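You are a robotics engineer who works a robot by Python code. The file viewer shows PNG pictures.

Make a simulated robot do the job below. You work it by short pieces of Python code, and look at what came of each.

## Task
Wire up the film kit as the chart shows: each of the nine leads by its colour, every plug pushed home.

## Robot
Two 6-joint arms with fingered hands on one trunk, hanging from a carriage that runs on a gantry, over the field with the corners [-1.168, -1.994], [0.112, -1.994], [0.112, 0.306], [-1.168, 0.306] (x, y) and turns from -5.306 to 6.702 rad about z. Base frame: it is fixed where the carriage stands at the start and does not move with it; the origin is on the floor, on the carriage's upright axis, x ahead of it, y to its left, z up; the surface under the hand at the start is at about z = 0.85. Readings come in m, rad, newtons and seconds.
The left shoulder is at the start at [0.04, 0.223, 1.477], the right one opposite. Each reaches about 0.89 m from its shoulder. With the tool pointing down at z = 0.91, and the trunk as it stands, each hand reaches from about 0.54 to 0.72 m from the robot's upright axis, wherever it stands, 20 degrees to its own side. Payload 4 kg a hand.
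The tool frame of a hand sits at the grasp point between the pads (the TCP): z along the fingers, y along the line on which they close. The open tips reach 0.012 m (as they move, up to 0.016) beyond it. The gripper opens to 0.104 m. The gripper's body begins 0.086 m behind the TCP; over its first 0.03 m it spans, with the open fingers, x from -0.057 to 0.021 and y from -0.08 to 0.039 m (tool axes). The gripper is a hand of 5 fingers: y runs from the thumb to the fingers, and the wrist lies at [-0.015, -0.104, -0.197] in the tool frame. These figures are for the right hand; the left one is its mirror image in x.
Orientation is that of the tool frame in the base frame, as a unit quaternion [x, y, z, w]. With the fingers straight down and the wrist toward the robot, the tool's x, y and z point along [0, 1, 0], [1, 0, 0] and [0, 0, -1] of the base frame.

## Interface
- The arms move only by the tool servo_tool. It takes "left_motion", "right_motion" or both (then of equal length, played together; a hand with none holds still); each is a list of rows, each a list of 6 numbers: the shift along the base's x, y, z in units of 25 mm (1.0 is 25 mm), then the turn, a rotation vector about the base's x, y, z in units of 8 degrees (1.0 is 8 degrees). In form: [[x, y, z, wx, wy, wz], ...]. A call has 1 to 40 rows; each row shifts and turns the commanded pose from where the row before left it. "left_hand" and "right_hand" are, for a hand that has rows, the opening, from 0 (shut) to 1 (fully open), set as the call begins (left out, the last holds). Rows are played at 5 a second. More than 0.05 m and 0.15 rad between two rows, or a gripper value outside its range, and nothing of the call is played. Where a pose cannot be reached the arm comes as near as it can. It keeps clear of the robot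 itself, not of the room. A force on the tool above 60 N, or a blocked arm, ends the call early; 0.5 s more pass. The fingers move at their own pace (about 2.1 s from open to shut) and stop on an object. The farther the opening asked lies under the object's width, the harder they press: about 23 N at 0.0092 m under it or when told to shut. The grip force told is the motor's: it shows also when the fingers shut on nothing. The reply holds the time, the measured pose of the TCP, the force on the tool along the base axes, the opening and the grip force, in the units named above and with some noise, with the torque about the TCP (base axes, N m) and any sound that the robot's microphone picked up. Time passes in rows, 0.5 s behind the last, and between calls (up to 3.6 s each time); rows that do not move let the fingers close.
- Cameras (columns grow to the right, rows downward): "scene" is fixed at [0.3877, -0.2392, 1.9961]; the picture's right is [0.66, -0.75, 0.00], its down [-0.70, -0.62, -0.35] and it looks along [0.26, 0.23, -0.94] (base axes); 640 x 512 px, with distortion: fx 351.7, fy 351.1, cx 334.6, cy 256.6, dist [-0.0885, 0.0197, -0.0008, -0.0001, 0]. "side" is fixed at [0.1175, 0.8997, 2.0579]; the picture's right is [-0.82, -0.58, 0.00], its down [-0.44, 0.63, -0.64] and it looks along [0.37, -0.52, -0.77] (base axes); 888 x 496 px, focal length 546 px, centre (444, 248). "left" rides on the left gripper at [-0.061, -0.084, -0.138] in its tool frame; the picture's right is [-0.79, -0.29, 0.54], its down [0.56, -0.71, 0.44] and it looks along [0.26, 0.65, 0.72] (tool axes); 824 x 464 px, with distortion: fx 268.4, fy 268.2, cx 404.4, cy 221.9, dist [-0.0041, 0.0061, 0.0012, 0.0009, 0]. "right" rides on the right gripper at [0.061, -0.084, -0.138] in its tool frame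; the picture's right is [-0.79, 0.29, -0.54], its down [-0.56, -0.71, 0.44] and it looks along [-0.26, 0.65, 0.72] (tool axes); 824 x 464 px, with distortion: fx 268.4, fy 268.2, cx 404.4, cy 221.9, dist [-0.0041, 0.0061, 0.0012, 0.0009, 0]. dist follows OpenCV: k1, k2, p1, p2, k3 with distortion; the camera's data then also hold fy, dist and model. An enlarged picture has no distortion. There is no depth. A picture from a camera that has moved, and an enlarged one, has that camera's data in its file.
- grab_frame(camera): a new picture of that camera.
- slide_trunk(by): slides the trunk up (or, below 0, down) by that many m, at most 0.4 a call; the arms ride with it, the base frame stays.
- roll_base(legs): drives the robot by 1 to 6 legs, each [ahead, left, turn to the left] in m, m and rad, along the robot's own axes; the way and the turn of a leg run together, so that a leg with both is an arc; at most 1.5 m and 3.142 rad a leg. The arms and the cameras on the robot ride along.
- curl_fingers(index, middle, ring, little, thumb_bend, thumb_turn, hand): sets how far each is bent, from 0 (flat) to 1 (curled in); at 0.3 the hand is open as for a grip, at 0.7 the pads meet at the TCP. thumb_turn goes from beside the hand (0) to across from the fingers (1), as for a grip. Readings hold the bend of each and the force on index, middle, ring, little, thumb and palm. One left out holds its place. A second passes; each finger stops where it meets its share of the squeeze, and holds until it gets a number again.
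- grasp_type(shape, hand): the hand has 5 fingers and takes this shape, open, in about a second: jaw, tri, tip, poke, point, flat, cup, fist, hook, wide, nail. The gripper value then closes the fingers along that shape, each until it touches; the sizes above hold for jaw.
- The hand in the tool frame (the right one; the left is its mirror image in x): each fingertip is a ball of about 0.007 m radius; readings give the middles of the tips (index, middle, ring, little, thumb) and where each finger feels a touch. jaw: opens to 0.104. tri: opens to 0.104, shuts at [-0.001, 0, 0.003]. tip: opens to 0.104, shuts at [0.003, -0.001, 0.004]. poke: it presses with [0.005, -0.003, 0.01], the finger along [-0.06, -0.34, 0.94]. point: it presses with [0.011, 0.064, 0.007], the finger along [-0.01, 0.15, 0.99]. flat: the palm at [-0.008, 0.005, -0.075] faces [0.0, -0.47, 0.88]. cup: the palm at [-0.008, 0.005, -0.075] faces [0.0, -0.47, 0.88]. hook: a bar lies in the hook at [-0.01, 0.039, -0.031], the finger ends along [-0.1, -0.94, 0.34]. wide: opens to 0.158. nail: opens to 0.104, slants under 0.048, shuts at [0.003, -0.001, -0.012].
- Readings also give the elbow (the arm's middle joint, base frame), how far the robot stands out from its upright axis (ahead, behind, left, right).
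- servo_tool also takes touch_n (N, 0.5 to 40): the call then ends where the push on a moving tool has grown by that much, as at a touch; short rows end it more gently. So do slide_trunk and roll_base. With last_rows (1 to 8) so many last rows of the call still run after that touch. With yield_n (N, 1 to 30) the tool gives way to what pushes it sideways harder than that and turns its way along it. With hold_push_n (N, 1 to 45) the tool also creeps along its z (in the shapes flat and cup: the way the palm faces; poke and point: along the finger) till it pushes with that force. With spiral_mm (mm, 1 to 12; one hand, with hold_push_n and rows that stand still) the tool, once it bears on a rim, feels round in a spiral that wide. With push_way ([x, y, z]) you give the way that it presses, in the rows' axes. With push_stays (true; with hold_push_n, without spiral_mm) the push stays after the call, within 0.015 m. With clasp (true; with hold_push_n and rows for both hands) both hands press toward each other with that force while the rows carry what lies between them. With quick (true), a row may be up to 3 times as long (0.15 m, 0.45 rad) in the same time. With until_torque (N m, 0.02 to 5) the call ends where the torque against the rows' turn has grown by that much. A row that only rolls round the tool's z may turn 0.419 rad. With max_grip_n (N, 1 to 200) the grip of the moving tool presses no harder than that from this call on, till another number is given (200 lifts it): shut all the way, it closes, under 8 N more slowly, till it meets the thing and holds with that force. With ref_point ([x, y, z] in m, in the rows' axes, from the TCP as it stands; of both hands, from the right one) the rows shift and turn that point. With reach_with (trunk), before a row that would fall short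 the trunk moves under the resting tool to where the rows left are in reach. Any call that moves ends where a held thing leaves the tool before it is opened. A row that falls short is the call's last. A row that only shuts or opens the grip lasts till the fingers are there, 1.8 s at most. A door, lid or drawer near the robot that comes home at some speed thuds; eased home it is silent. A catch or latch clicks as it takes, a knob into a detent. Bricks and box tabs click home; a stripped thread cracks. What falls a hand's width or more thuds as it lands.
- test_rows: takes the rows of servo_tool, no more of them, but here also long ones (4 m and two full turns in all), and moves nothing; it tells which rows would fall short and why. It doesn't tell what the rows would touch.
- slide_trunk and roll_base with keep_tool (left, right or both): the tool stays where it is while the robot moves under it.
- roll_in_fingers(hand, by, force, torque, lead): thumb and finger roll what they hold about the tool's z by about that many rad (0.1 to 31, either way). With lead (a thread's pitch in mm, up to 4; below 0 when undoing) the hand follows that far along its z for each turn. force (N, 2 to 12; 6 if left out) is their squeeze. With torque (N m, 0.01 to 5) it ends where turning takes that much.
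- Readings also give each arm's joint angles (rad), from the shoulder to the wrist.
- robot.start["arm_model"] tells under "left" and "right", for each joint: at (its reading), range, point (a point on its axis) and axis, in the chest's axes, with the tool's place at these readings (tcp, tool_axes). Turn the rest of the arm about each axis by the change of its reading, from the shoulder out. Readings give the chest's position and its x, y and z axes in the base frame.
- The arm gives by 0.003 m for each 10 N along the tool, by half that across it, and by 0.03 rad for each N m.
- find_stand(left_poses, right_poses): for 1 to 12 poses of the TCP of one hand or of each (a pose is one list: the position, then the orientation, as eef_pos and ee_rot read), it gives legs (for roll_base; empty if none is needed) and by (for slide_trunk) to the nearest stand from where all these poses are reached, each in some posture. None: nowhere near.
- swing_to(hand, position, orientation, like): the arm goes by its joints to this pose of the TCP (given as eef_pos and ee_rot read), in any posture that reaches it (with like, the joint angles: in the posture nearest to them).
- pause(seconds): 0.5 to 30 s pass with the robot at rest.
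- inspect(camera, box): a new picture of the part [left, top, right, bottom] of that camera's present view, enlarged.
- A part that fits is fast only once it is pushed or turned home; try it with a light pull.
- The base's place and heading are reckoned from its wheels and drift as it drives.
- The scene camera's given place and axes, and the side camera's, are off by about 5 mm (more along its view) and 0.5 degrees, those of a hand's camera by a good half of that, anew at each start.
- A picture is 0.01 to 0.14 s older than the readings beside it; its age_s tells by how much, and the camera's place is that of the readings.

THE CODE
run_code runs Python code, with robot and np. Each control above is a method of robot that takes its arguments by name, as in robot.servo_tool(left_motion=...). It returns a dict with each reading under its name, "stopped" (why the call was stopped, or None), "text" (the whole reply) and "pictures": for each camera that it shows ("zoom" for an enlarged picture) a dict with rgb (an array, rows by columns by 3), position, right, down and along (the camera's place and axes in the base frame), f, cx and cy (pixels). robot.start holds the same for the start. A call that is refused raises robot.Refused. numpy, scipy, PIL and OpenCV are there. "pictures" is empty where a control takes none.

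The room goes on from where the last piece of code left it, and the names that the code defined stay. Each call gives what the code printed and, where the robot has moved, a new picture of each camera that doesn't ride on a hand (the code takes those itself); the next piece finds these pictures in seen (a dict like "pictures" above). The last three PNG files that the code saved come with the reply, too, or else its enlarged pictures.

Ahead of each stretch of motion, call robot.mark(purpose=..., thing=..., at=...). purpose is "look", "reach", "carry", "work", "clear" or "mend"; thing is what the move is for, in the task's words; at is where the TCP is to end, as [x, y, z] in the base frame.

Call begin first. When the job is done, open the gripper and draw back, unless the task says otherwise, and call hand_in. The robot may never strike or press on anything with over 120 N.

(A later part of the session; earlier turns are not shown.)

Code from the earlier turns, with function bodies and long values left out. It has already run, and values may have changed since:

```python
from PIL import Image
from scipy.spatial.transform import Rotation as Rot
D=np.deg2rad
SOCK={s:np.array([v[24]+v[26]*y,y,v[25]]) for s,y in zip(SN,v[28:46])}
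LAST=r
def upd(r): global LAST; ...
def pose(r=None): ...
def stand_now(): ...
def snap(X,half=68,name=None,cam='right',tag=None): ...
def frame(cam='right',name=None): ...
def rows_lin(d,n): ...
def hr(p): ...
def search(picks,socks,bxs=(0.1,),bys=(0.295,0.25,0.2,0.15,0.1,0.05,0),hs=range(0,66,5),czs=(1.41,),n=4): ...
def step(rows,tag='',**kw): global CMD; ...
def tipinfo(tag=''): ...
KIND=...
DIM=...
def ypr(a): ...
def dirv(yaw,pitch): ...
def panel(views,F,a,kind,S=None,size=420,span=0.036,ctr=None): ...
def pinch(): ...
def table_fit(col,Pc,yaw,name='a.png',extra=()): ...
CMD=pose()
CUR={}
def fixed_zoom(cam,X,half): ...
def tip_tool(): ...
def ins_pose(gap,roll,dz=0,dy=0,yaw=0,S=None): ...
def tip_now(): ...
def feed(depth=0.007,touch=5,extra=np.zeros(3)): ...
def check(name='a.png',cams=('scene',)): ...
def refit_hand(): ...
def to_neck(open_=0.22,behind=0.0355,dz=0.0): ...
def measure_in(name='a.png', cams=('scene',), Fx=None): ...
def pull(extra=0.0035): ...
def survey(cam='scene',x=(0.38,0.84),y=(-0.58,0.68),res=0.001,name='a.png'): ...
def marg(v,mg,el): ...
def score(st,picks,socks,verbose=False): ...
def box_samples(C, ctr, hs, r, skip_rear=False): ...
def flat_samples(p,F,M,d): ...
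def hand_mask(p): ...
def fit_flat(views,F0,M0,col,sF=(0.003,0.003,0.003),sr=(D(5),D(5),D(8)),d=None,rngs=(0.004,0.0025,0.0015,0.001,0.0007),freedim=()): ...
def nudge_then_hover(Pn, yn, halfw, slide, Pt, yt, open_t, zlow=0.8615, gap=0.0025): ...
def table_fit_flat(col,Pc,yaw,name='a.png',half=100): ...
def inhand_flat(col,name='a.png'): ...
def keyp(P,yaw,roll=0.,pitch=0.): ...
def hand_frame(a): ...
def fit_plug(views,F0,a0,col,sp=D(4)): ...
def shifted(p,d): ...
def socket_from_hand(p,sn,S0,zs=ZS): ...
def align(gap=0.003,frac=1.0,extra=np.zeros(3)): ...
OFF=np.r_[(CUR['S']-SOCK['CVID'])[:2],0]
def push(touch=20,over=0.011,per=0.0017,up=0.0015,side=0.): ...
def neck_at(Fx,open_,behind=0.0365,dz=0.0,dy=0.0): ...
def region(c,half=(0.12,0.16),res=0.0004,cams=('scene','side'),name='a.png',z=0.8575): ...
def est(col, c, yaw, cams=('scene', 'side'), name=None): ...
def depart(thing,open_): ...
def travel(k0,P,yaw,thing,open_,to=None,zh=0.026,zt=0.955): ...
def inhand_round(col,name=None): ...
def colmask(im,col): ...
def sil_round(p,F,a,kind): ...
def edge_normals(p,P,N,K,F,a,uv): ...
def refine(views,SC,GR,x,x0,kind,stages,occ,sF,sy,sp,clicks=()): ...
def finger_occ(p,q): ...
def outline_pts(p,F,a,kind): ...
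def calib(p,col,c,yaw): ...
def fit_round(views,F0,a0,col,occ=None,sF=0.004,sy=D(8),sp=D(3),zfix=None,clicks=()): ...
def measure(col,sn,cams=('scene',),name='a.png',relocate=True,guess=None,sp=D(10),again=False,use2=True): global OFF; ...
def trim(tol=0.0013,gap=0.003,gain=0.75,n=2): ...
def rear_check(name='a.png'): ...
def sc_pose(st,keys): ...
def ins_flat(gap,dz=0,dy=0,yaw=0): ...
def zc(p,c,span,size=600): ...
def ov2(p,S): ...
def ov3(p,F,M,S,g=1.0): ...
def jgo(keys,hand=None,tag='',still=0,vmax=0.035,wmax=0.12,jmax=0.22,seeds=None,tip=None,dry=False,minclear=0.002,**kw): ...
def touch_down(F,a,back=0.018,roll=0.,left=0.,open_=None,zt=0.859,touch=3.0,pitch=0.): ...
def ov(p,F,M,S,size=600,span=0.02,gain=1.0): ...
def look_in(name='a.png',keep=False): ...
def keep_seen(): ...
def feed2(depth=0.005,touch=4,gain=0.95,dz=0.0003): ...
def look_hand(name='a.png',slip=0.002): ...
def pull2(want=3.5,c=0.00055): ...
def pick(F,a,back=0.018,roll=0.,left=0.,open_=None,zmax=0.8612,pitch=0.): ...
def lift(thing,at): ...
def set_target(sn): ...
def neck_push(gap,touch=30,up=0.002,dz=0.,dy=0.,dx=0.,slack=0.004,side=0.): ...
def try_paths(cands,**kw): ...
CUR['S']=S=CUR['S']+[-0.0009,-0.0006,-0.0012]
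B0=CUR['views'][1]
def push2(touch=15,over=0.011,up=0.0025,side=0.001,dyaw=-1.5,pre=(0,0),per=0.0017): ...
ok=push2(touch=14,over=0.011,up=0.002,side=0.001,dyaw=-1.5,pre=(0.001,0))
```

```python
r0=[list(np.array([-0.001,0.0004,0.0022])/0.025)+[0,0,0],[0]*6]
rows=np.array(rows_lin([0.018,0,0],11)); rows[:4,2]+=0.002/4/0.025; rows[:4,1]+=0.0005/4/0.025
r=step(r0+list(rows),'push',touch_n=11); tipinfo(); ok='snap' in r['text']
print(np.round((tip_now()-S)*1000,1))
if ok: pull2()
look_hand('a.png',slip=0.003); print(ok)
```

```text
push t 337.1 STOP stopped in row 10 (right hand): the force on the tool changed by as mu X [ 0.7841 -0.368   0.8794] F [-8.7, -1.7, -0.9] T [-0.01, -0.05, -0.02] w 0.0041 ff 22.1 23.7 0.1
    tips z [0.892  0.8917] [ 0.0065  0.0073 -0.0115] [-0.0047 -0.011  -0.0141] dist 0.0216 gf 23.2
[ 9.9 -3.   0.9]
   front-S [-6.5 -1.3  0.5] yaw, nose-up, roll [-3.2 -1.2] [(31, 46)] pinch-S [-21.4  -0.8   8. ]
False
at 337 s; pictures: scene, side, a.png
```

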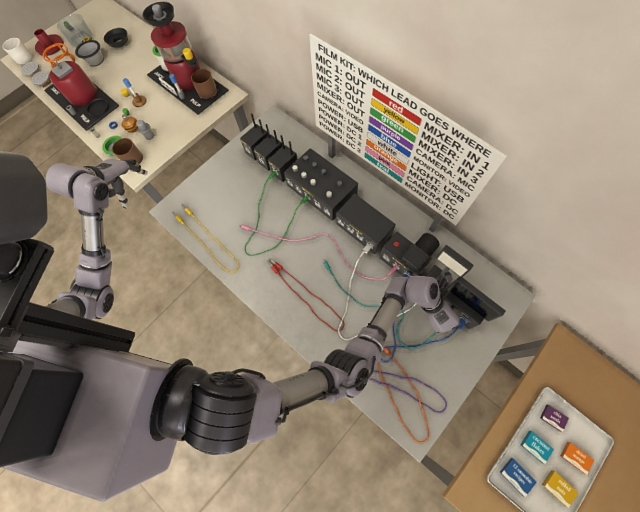

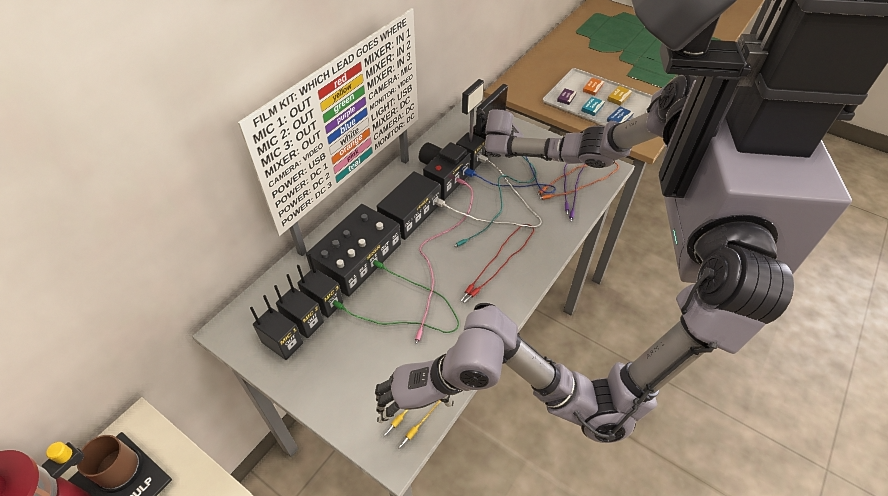

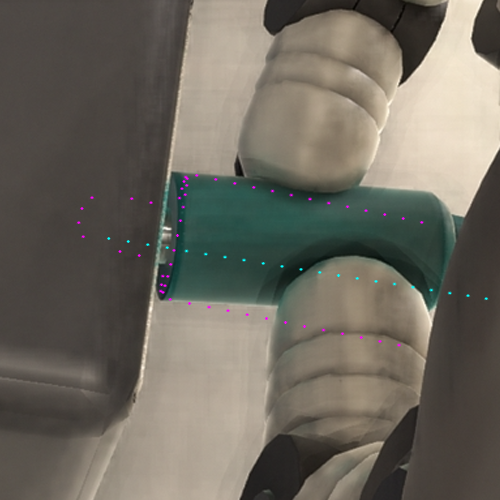

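```python
step(rows_lin([-0.005,0.001,-0.0035],2)+[[0]*6]*2,'unload'); tipinfo(); print(LAST['right_touch'])
def pose_in(name='a.png',gap=0.007,cams=('scene',)):
    S=CUR['S']; col=CUR['col']; frame(); A=hr(snap(S-[0.02,0,0],80,tag='in')); X,R=pose()
    best=None
    for yw in (-5,0,5):
        a0=dirv(D(yw),0); F2,a2,info=fit_round([A],S-gap*a0,a0,col,finger_occ,sF=0.0015,sp=D(5),sy=D(5)); sc=info[0][0]
        if best is None or sc>best[0]: best=(sc,F2,a2,info)
    _,F2,a2,info=best
    print('   front-S',np.round((F2-S)*1000,1),'yaw, nose-up',ypr(a2),info,'pinch-S',np.round((pinch()-S)*1000,1),'cam',np.round(A['position']-S,3))
    ims=[panel([A],F2,a2,KIND[col],S,size=560,span=0.022,ctr=F2-0.008*a2)]
    for c in cams:
        B=fixed_zoom(c,SOCK[CUR['sn']]-[0.01,0,0],{'scene':54,'side':74}[c]); ims.append(zc(B,SOCK[CUR['sn']]-[0.01,0,0],0.025,560))
    Image.fromarray(np.hstack(ims)).save(name); return F2,a2
F,a=pose_in()
```

```text
unload t 337.9   X [ 0.7841 -0.3661  0.8777] F [-2.1, -1.5, 0.2] T [0.04, -0.02, -0.02] w 0.0041 ff 24.0 22.9 0.1
    tips z [0.8903 0.8906] [ 0.0065  0.0073 -0.0115] [-0.0029 -0.0113 -0.0141] dist 0.021 gf 22.8
[[0.0049, 0.0039, -0.0093], None, None, None, [0.0001, -0.0073, -0.0097]]
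   front-S [-5.4 -0.4 -0.1] yaw, nose-up [-8.3  1.5] [(33, 50)] pinch-S [-20.7   1.    6.6] cam [0.008 0.071 0.148]
at 338 s; pictures: scene, side, a.png
```

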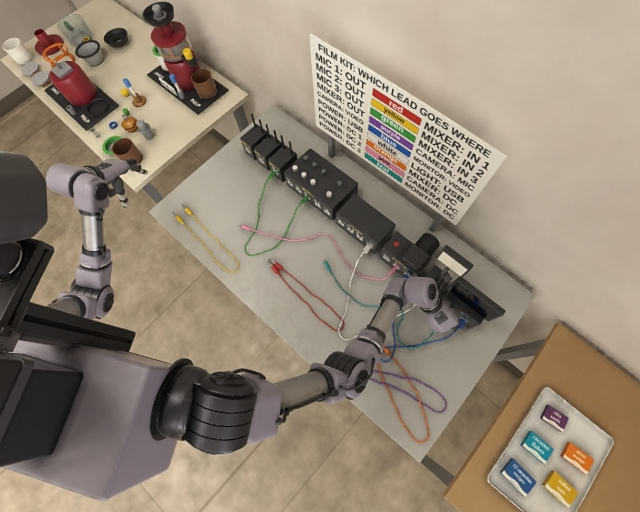

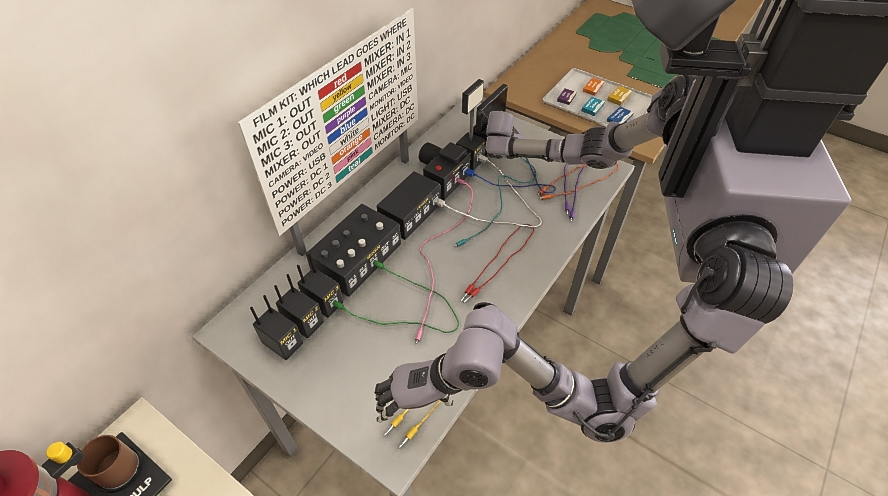

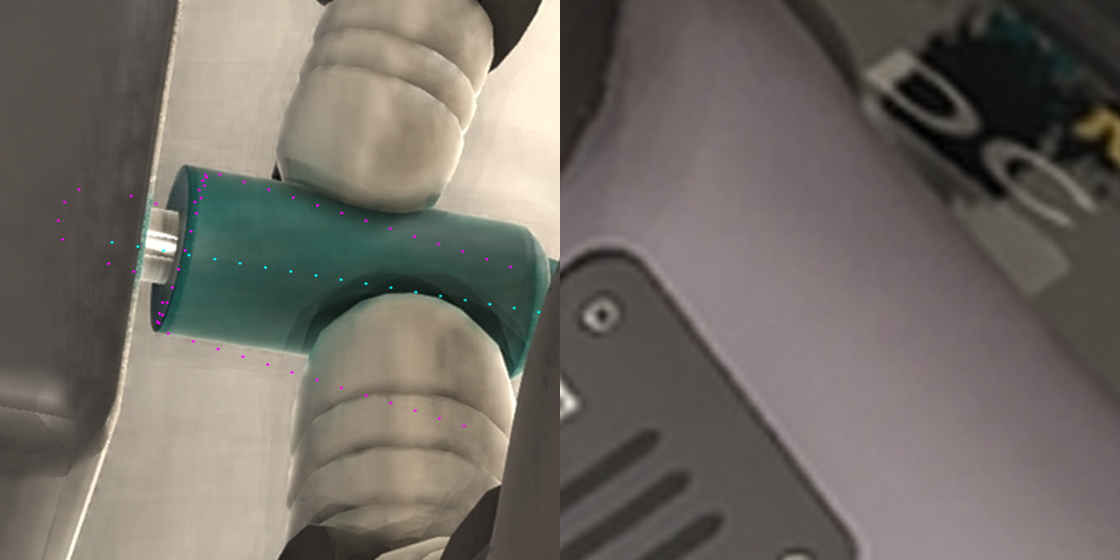

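```python
def servo_push(tgt,Fmax=19,per=0.0036,nmax=7,ff=(0.15,0.24),xmax=None):
    tgt=np.array(tgt)/1000; S=CUR['S']; sliding=False
    for i in range(nmax):
        e=(pinch()-S)[1:]-tgt; x0=pinch()[0]; f0=-LAST['right_force'][0]
        dF=1.5 if sliding else per/0.00075
        c=-0.85*e+np.array(ff)*dF/1000
        rows=np.array(rows_lin([per,0,0],2)); rows[0,1:3]+=(-0.85*e+0.5*np.array(ff)*dF/1000)/0.025; rows[1,1:3]+=0.5*np.array(ff)*dF/1000/0.025
        r=upd(robot.servo_tool(right_motion=rows.tolist())); global CMD; CMD=pose()
        f=-r['right_force'][0]; dx=pinch()[0]-x0; sliding=dx>0.6*per
        print('    t',r['time_s'],'F',r['right_force'],'pinch-S',np.round((pinch()-S)*1000,1),'snap' if 'snap' in r['text'] else '',r['stopped'] or '')
        if 'snap' in r['text']: return True
        if f>Fmax or r['stopped'] or (xmax is not None and (pinch()-S)[0]>xmax): break
    return False
ok=servo_push((1.6,7.9),Fmax=18,xmax=-0.0145)
F,a=pose_in(gap=0.002 if ok else 0.005)
```

```text
t 338.6 F [-5.7, -1.7, -2.2] pinch-S [-20.8   0.4   8.1]  
    t 339.2 F [-10.5, -3.7, -1.1] pinch-S [-22.5   2.2   7.8]  
    t 339.9 F [-8.1, -4.4, -1.8] pinch-S [-15.7   3.4  10. ] snap 
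   front-S [-5.2  1.9 -0.6] yaw, nose-up [-4.7  2.7] [(15, 29)] pinch-S [-15.7   3.4  10. ] cam [0.013 0.074 0.151]
at 340 s; pictures: scene, side, a.png
```

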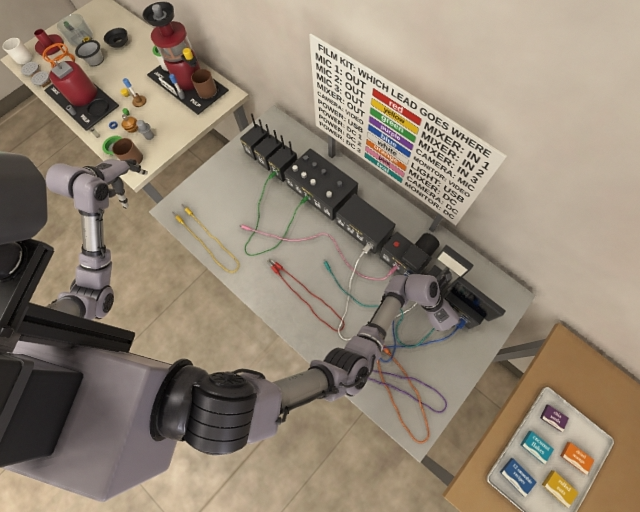

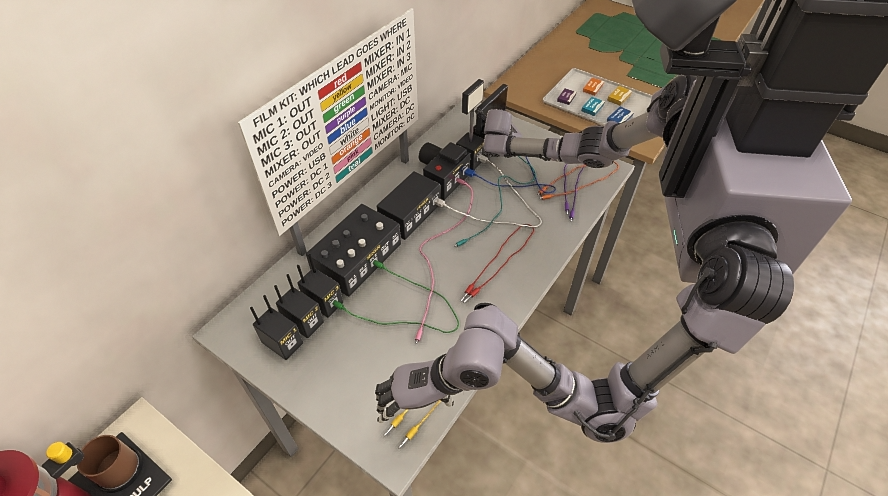

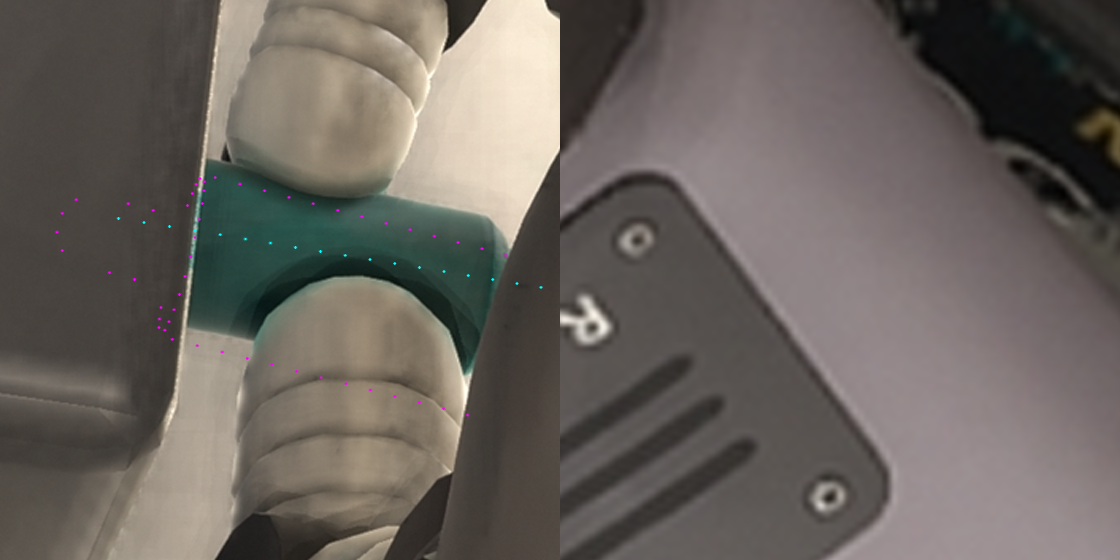

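```python
def pull2(want=3.5,c=0.0007):
    X0=pose()[0]; fx,fy,fz=LAST['right_force']; d=-(want-fx)*c
    step(rows_lin([d,0.18*d+0.0002*fy,0.32*d+0.0002*fz],3)+[[0]*6]*2,'pull'); print('    moved',np.round((pose()[0]-X0)*1000,1),'mean F',LAST['right_mean force'])
pull2()
T=region((0.66,0.04),(0.09,0.12),0.0004,name='b.png')
c,yw=est('teal',[0.667,0.04],D(65),name='a.png')
P=c-0.004*dirv(yw,0); pk=[(P[0],P[1],np.rad2deg(yw))]
print('now',score(stand_now(),pk,[]))
print(search(pk,[('DC3',0)],bxs=(0.1,0.05),bys=(0.297,0.25,0.2,0.15,0.1),hs=range(15,56,5),n=8))
```

```text
pull t 341.4   X [ 0.7854 -0.3639  0.8814] F [1.4, -1.2, -0.4] T [-0.04, 0.05, 0.03] w 0.0049 ff 12.4 11.8 0.2
    moved [-3.3 -0.9  0.7] mean F [2.12, -0.88, -0.51]
  est teal scene [0.6621 0.0387] 68.3 [(82, 82)]
  est teal side [0.6616 0.0396] 68.0 [(83, 83)]
now -0.0017912814249674974
[(0.38, (0.1, 0.297, 25, 1.41)), (0.36, (0.1, 0.297, 20, 1.41)), (0.36, (0.1, 0.25, 25, 1.41)), (0.35, (0.05, 0.297, 35, 1.41)), (0.34, (0.05, 0.25, 35, 1.41)), (0.33, (0.1, 0.297, 30, 1.41)), (0.31, (0.1, 0.25, 20, 1.41)), (0.31, (0.1, 0.2, 25, 1.41))]
at 341 s; pictures: scene, side, b.png, a.png
```

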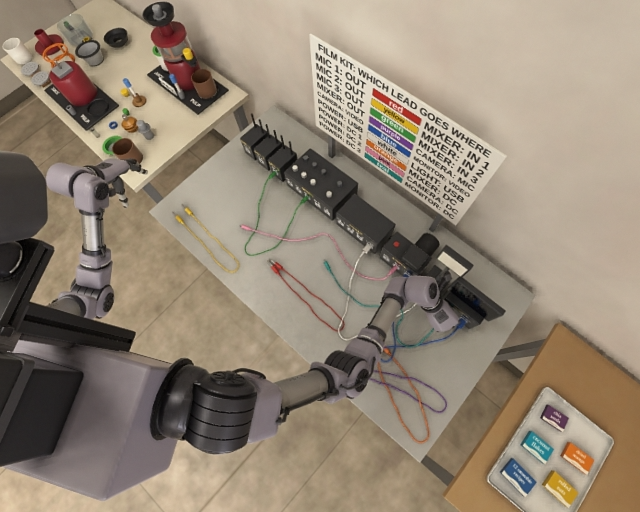

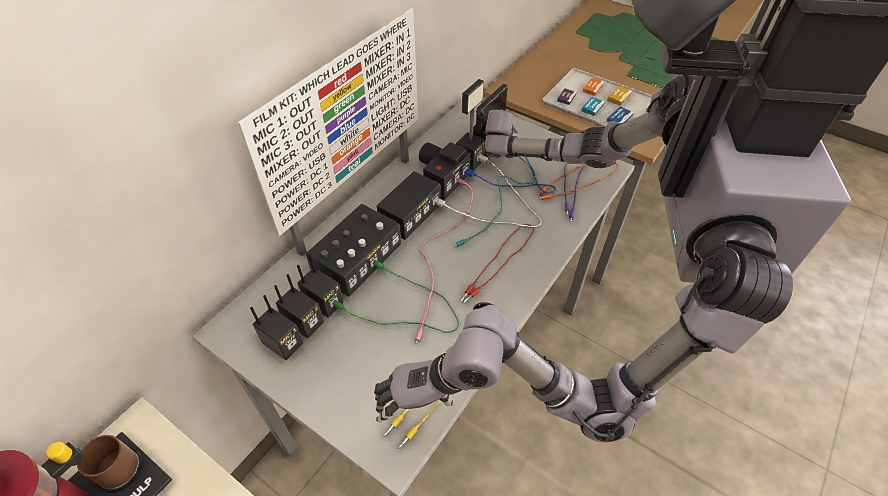

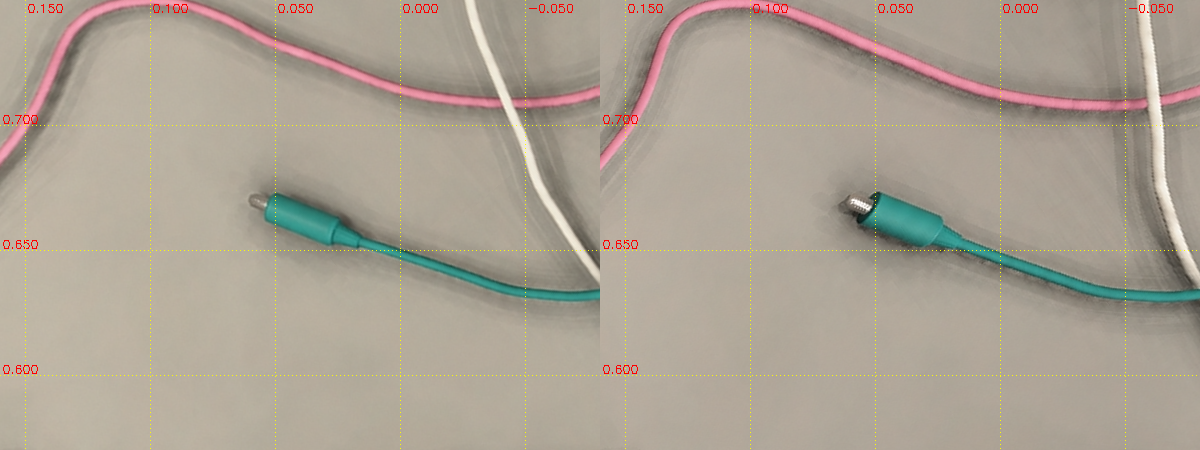

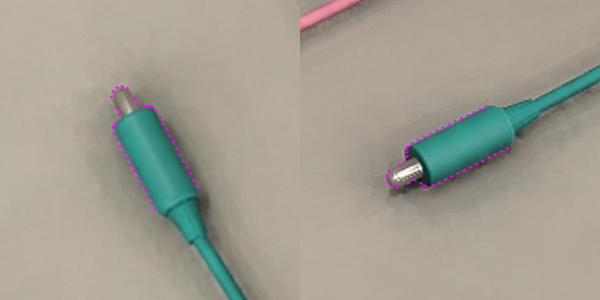

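```python
F,a=pose_in(gap=0.001); tipinfo()
```

```text
front-S [-5.6  0.2  0.4] yaw, nose-up [-8.2  5.4] [(15, 31)] pinch-S [-17.    3.6  11. ] cam [0.008 0.073 0.152]
    tips z [0.8952 0.8945] [ 0.0078  0.0066 -0.0123] [ 0.0005 -0.0128 -0.0129] dist 0.0207 gf 14.8
at 341 s; pictures: a.png
```

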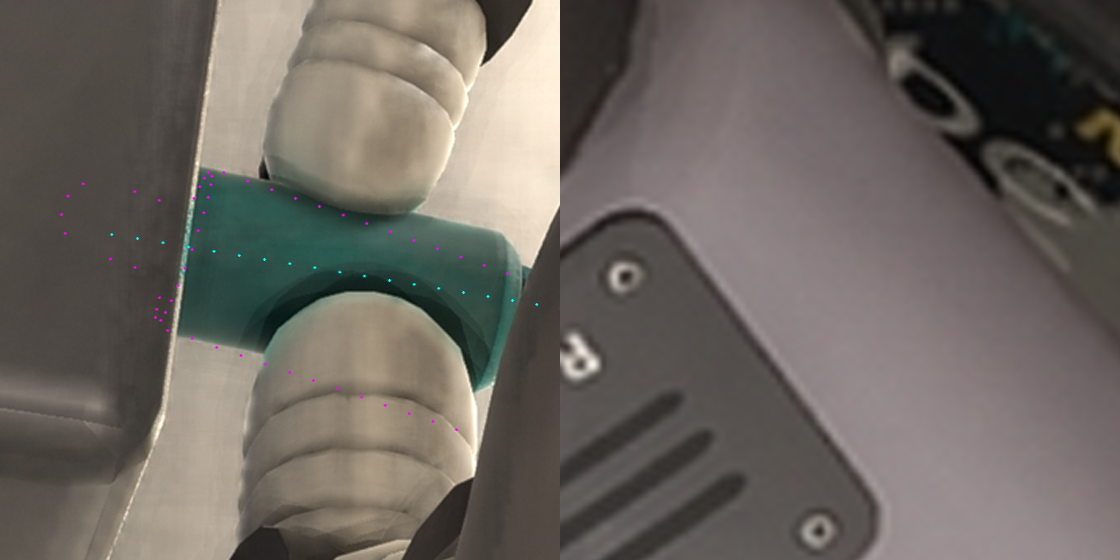

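```python
k0=depart('teal lead, first plug',0.22)
travel(k0,P,yw,'teal lead, second plug',0.245,to=(0.1,0.27,D(25)))
F,a=table_fit('teal',c+OFF,yw)
def flush(names,cams=('scene','side'),name='b.png',size=330):
    rows=[]
    for cam in cams:
        rows.append(np.hstack([np.clip(zc(fixed_zoom(cam,SOCK[n]-[0.01,0,0],{'scene':54,'side':74}[cam]),SOCK[n]-[0.012,0,0],0.025,size)*1.25,0,255).astype(np.uint8) for n in names]))
    Image.fromarray(np.vstack(rows)).save(name)
flush(['CDC','MONDC','MONVID','LUSB'])
```

```text
open t 342.9   X [ 0.7848 -0.3648  0.8808] F [-0.6, 0.2, 0.6] T [0.0, -0.03, -0.02] w 0.0235 ff 0.0 0.0 0.1
  path {'n': 14, 'margin': 0.42, 'min_q6': 1.1, 'max_q2': 0.71, 'elbow_z': 1.113, 'end': [-0.3, 0.51, 1.9, -0.02, -1.1, 1.49]} clear ((0.007, 0, 2, 0), 0.072)
travel t 346.2   X [ 0.6797 -0.1507  0.9288] F [-0.5, -1.0, -0.6] T [0.0, -0.01, 0.0] w 0.0251 ff 0.1 0.0 0.0
    err mm [4.4 1.2 1.9] deg [0.2 0.2 0.3]
leg [0.103 0.195] -0.065 max x,y [0.1  0.27]
drive t 348.1   X [0.6726 0.0339 0.9285] F [0.0, 0.4, -0.4] T [-0.05, -0.03, -0.02] w 0.0251 ff 0.0 0.1 0.1
   stand [0.1002, 0.2652, 0.436]
  path {'n': 5, 'margin': 0.63, 'min_q6': 0.96, 'max_q2': 0.5, 'elbow_z': 1.095, 'end': [-0.26, 0.4, 1.72, -0.1, -0.96, 1.45]} clear ((0.083, 1, 3, 0), 0.034)
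hover t 349.4   X [0.6643 0.0314 0.8744] F [0.0, -0.4, -0.6] T [-0.01, -0.03, 0.02] w 0.0251 ff 0.1 0.0 0.0
    err mm [-0.4 -0.4  2.5] deg [0.3 0.2 0.2]
    tips z [0.8868 0.8875] [ 0.0078  0.019  -0.0117] [ 0.0005 -0.0206 -0.0123] dist 0.0403 gf 0.1
fit centre [0.6613 0.0391 0.8548] yaw 67.9 [(69, 86)]
at 349 s; pictures: scene, side, a.png, b.png
```

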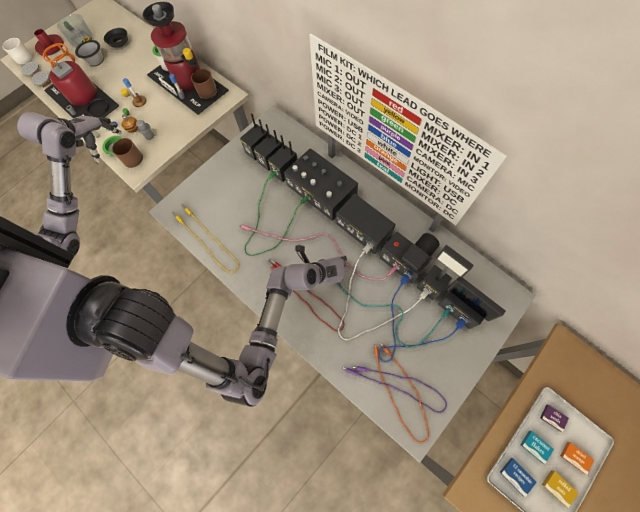

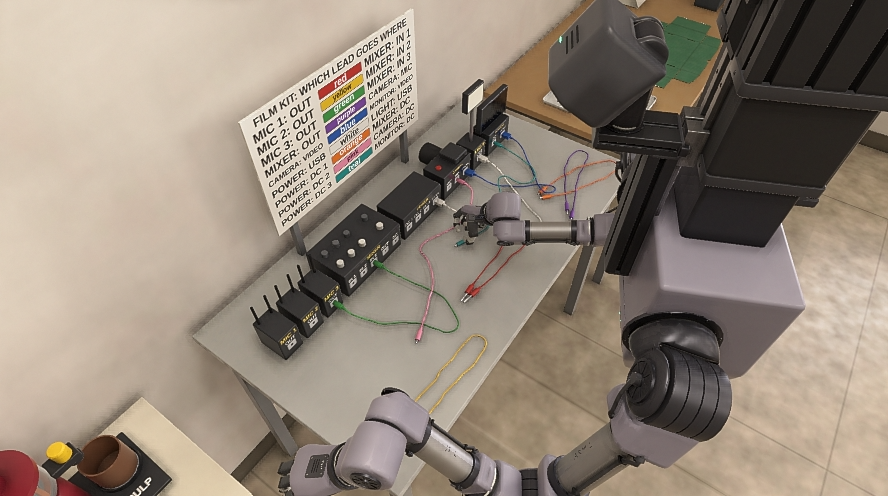

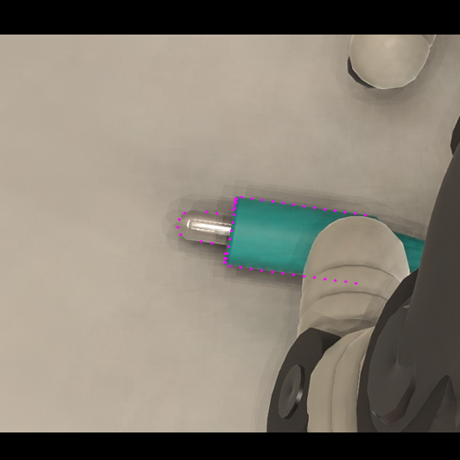

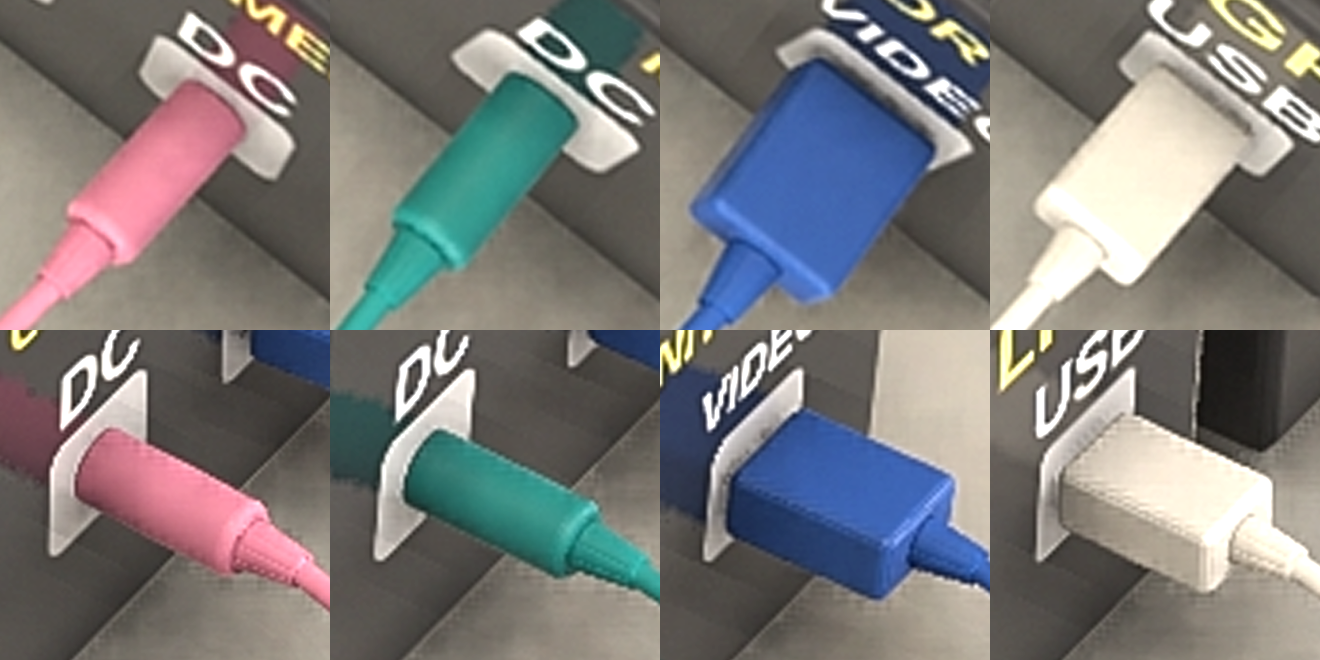

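```python
pick(F,a,0.0185)
lift('teal lead, second plug to POWER DC 3',[0.76,0.0145,0.887]); inhand_round('teal')
sn='DC3'; set_target(sn); RL=D(-5)
jgo([keyp([0.685,0.03,0.915],D(40)),ins_pose(0.042,RL,0.012),ins_pose(0.027,RL,0.001)],tip=tip_tool(),vmax=0.03,still=1,tag='standoff'); tipinfo()
F,a,S=measure('teal',sn,cams=('scene',),name='a.png')
```

```text
touch t 352.7 STOP stopped in row 13 (right hand): the force on the tool changed by as mu X [0.6602 0.0332 0.8446] F [0.1, -0.5, 0.9] T [0.0, -0.02, -0.03] w 0.025 ff 0.3 0.6 0.1
    tips z [0.8571 0.8575] [ 0.0078  0.019  -0.0117] [ 0.0005 -0.0206 -0.0123] dist 0.0403 gf 0.0
    [None, None, None, None, [-0.0041, -0.0147, -0.0067]]
    index, thumb vs plug front [array([-21.8, -21.1,   2.3]), array([-18.3,  19. ,   2.6])]
close t 354.6   X [0.6606 0.0329 0.8444] F [0.1, 1.9, 3.3] T [0.01, 0.03, 0.0] w 0.0076 ff 4.3 7.0 0.1
    tips z [0.8575 0.8591] [ 0.007   0.0076 -0.0119] [ 0.001  -0.0136 -0.0145] dist 0.0222 gf 4.4
lift t 355.6   X [0.6613 0.0326 0.8661] F [0.5, 0.3, -0.3] T [-0.04, 0.01, 0.01] w 0.0048 ff 9.1 9.1 0.1
    tips z [0.8796 0.8794] [ 0.0073  0.0064 -0.0121] [-0.0007 -0.0131 -0.0136] dist 0.0211 gf 10.1
in hand [(59, 79)] [18.4 -9.9 -2.9] [ 0.865 -0.339  0.37 ] guess [ 17.8 -10.   -4.1]
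  path {'n': 14, 'margin': 0.39, 'min_q6': 0.95, 'max_q2': 0.38, 'elbow_z': 1.074, 'end': [0.36, 0.18, 1.01, -0.57, -1.56, 2.47]} clear ((0.023, 13, 12, 0), 0.037)
standoff t 359.0   X [0.7476 0.0077 0.8777] F [0.5, 0.2, -0.3] T [0.0, -0.02, 0.04] w 0.0049 ff 10.4 10.3 0.0
    err mm [-0.7 -0.2 -0.5] deg [ 0.3 -0.2 -0.3]
    tips z [0.8917 0.8899] [ 0.0073  0.0064 -0.0121] [ 0.0004 -0.0131 -0.0132] dist 0.0207 gf 10.7
   sockets seen [('DC3', [-0.6, 0.1])]
   tip-S [-26.9  -4.1  -1.3] yaw,pitch [-4.2 -0. ] [(77, 78), ('second view', np.float64(-0.7), 39.4, 11.0)] F tool [18.8 -6.9  0.1] a [ 0.882 -0.274  0.383] S [0.8029 0.0117 0.8864]
at 359 s; pictures: scene, side, a.png
```

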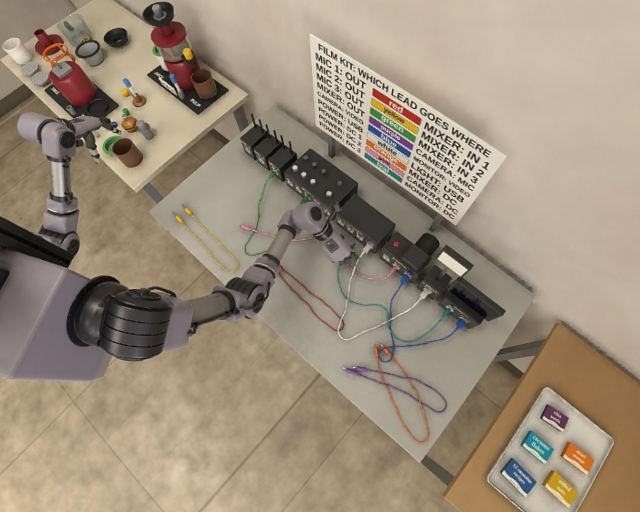

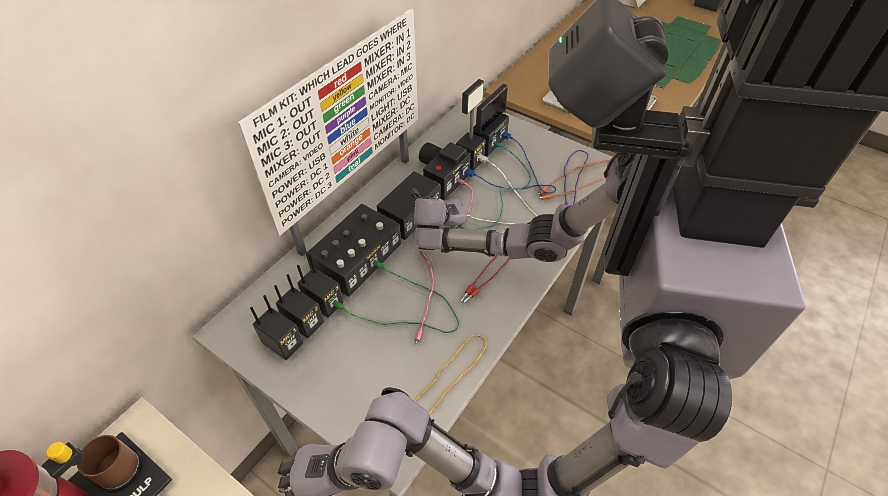

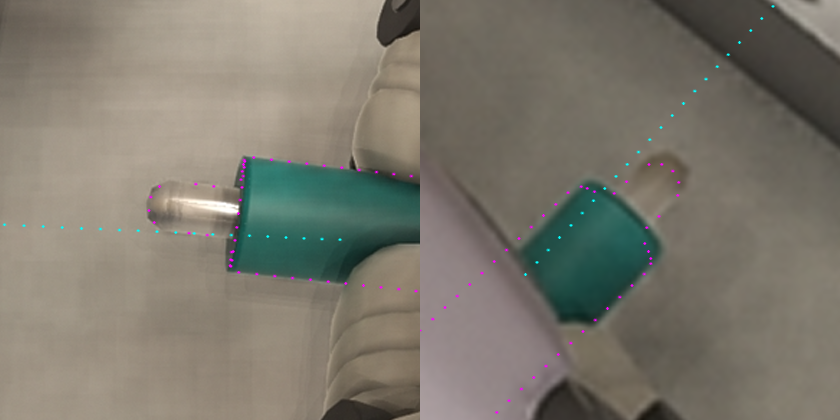

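```python
def fixS(dx=-0.0009):
    CUR['S']=CUR['S']+[dx,0,0]; CUR['views'][1]=shifted(CUR['views'][1],np.array([dx,0,0])); return CUR['S']
def nominal():
    # where the pinch has to be, across the axis, for the plug to be straight
    X,R=pose(); a=R@CUR['a']; v=pinch()-tip_now(); Q=Rot.align_vectors([[1,0,0]],[a])[0].as_matrix(); return (Q@v)[1:]*1000
S=fixS(); robot.mark(purpose='work',thing='teal plug into POWER DC 3',at=[0.785,0.012,0.878])
align(0.004); look_in(); TG=nominal(); print('nominal pinch',TG)
e=feed2(dz=0); F,a=pose_in('b.png')
```

```text
align t 360.2   X [0.7693 0.0107 0.879 ] F [0.2, -0.4, 0.2] T [0.0, 0.02, 0.0] w 0.0049 ff 10.4 10.3 0.0
    err mm [-0.8  0.8 -0.3] deg [ 0.3 -0.  -0.1]
    tip-S by reading [-4.4  1.  -0.1]
   seen tip-S [-4.5  0.4 -0.8] yaw, nose-up, roll [-0.1  0.5] [(71, 78), ('second view', np.float64(-1.7), 37.6, 21.0)] reading [-4.4  1.  -0.1]
nominal pinch [1.82477519 5.74736865]
feed t 362.7 STOP stopped in row 9 (right hand): the force on the tool changed by as muc X [0.7778 0.0102 0.8785] F [-0.9, -1.8, 0.2] T [0.03, -0.02, -0.05] w 0.005 ff 18.4 17.0 0.1
    tip-S by reading [ 4.1  0.5 -0.6]
   front-S [-6.5 -0.5 -0.9] yaw, nose-up [-0.4  0.1] [(69, 77)] pinch-S [-25.    2.    5.7] cam [-0.002  0.082  0.141]
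at 363 s; pictures: scene, side, a.png, b.png
```

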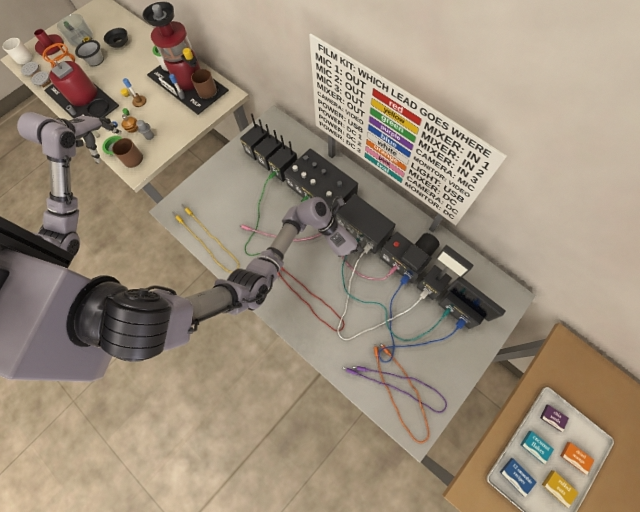

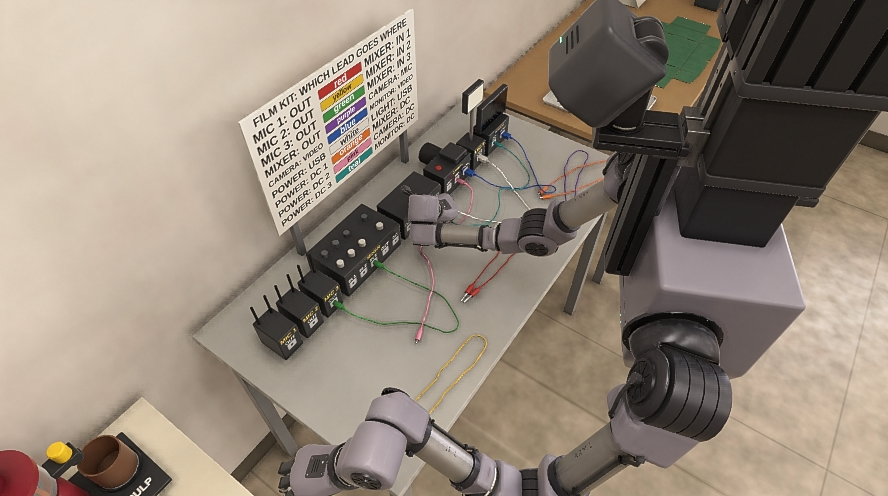

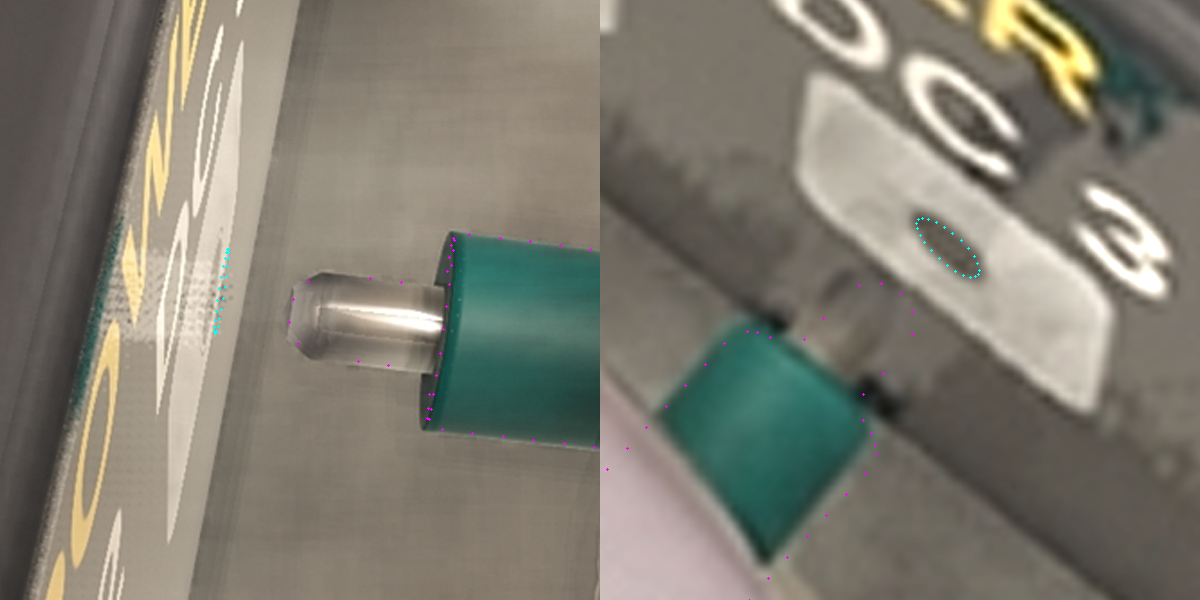

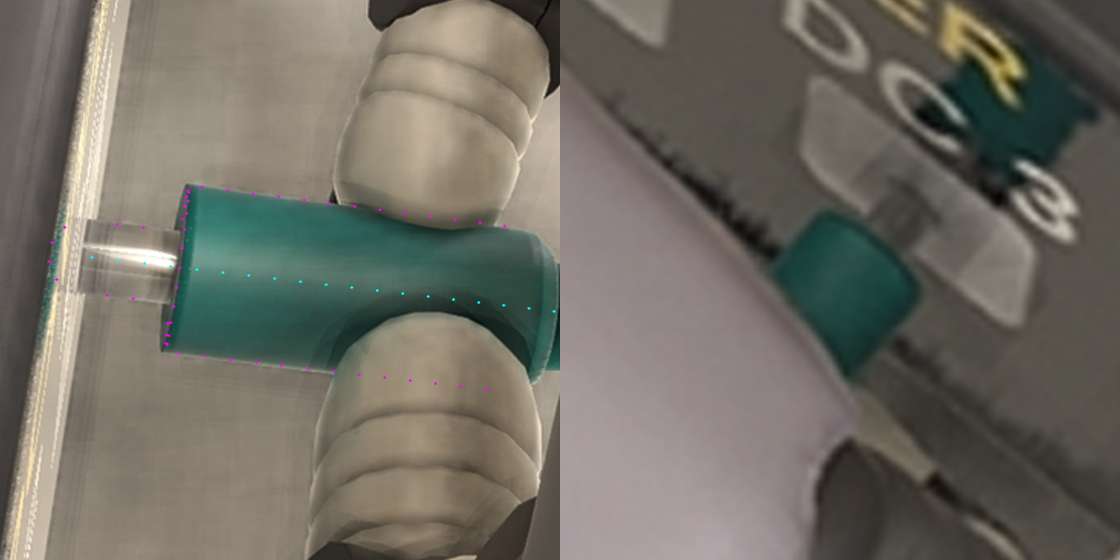

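```python
ok=servo_push((1.9,5.6),Fmax=18,xmax=-0.014,ff=(0.12,0.22))
if ok: pull2(4)
F,a=pose_in(gap=0.001 if ok else 0.005)
```

```text
t 363.5 F [-4.5, -0.8, -1.6] pinch-S [-23.9   2.3   5.1]  
    t 364.1 F [-8.4, -2.1, 0.8] pinch-S [-23.    2.    6.1]  
    t 364.7 F [-11.3, -3.0, -1.4] pinch-S [-22.6   1.6   4.8]  
    t 365.5 F [-10.5, -2.0, -2.8] pinch-S [-18.    0.7   6.3] snap 
pull t 366.8   X [0.7835 0.0108 0.879 ] F [4.0, 0.8, -1.8] T [-0.01, 0.09, 0.02] w 0.0029 ff 21.0 23.2 0.0
    moved [-2.3  1.2 -0.8] mean F [2.24, 0.43, -1.92]
   front-S [-1.   0.2 -0.8] yaw, nose-up [ 0.2 -1.7] [(44, 56)] pinch-S [-18.9   2.    6. ] cam [0.003 0.082 0.142]
at 367 s; pictures: scene, side, a.png
```

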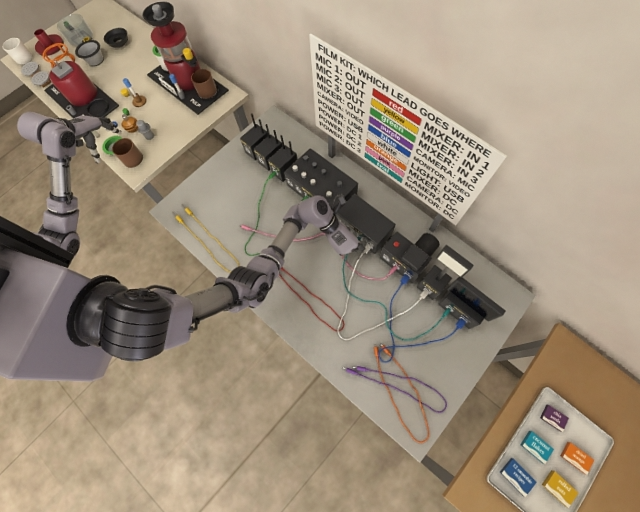

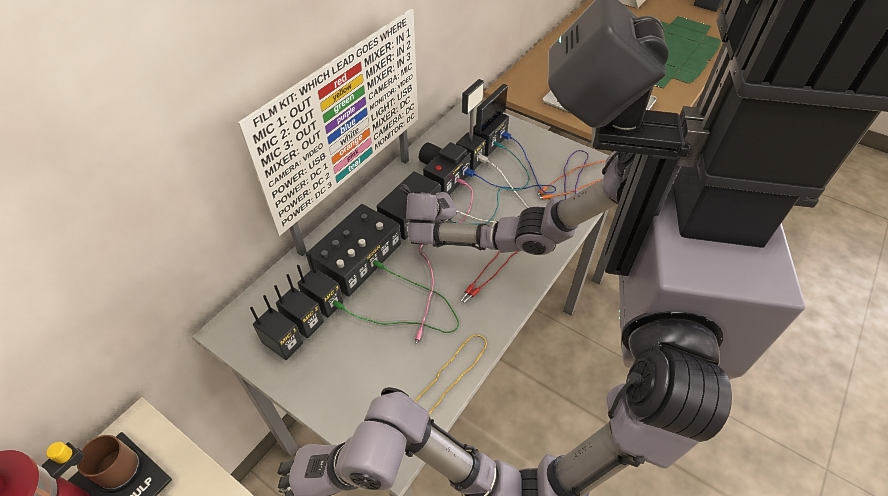

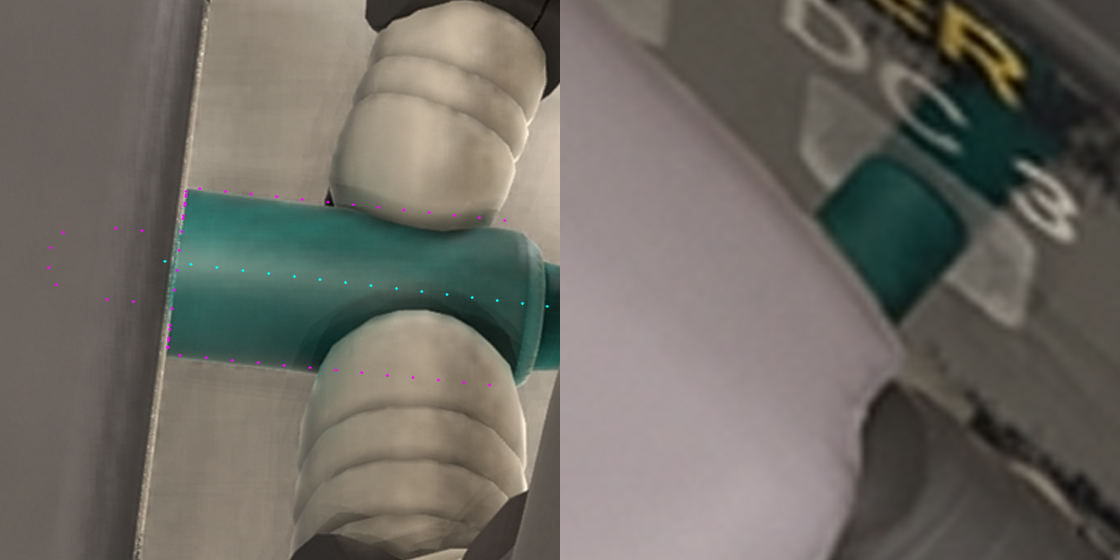

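```python
c,yw=est('pink',[0.578,0.357],D(106),name='a.png')
P=c-0.004*dirv(yw,0); pk=[(P[0],P[1],np.rad2deg(yw))]
print('now',score(stand_now(),pk,[],verbose=True))
print(search(pk,[('DC2',-5)],bxs=(0.1,0.05),bys=(0.297,0.25),hs=range(25,61,5),n=8))
print(search(pk,[],bxs=(0.1,0.05,0),bys=(0.297,0.25),hs=range(25,76,5),n=8))
T=survey('scene',name='b.png')
```

```text
est pink scene [0.5775 0.3535] 110.2 [(83, 83)]
  est pink side [0.5773 0.3553] 110.1 [(83, 83)]
pick [-0.07 -0.32  1.58 -0.23 -0.85  0.43] 0.08 [0.2  0.18 1.08]
pick [-0.07 -0.39  1.78 -0.26 -1.04  0.36] 0.01 [0.19 0.2  1.09]
now -0.3920419733041537
[(0.3, (0.05, 0.297, 40, 1.41)), (0.27, (0.05, 0.297, 45, 1.41)), (0.23, (0.05, 0.25, 45, 1.41)), (0.21, (0.05, 0.297, 50, 1.41)), (0.21, (0.05, 0.25, 50, 1.41)), (0.2, (0.1, 0.297, 45, 1.41)), (0.19, (0.05, 0.297, 35, 1.41)), (0.17, (0.1, 0.297, 40, 1.41))]
[(0.44, (0.05, 0.297, 45, 1.41)), (0.44, (0, 0.297, 40, 1.41)), (0.44, (0, 0.25, 50, 1.41)), (0.43, (0.05, 0.25, 55, 1.41)), (0.43, (0.05, 0.25, 50, 1.41)), (0.43, (0, 0.297, 45, 1.41)), (0.42, (0, 0.25, 45, 1.41)), (0.41, (0.1, 0.25, 60, 1.41))]
at 367 s; pictures: a.png, b.png
```

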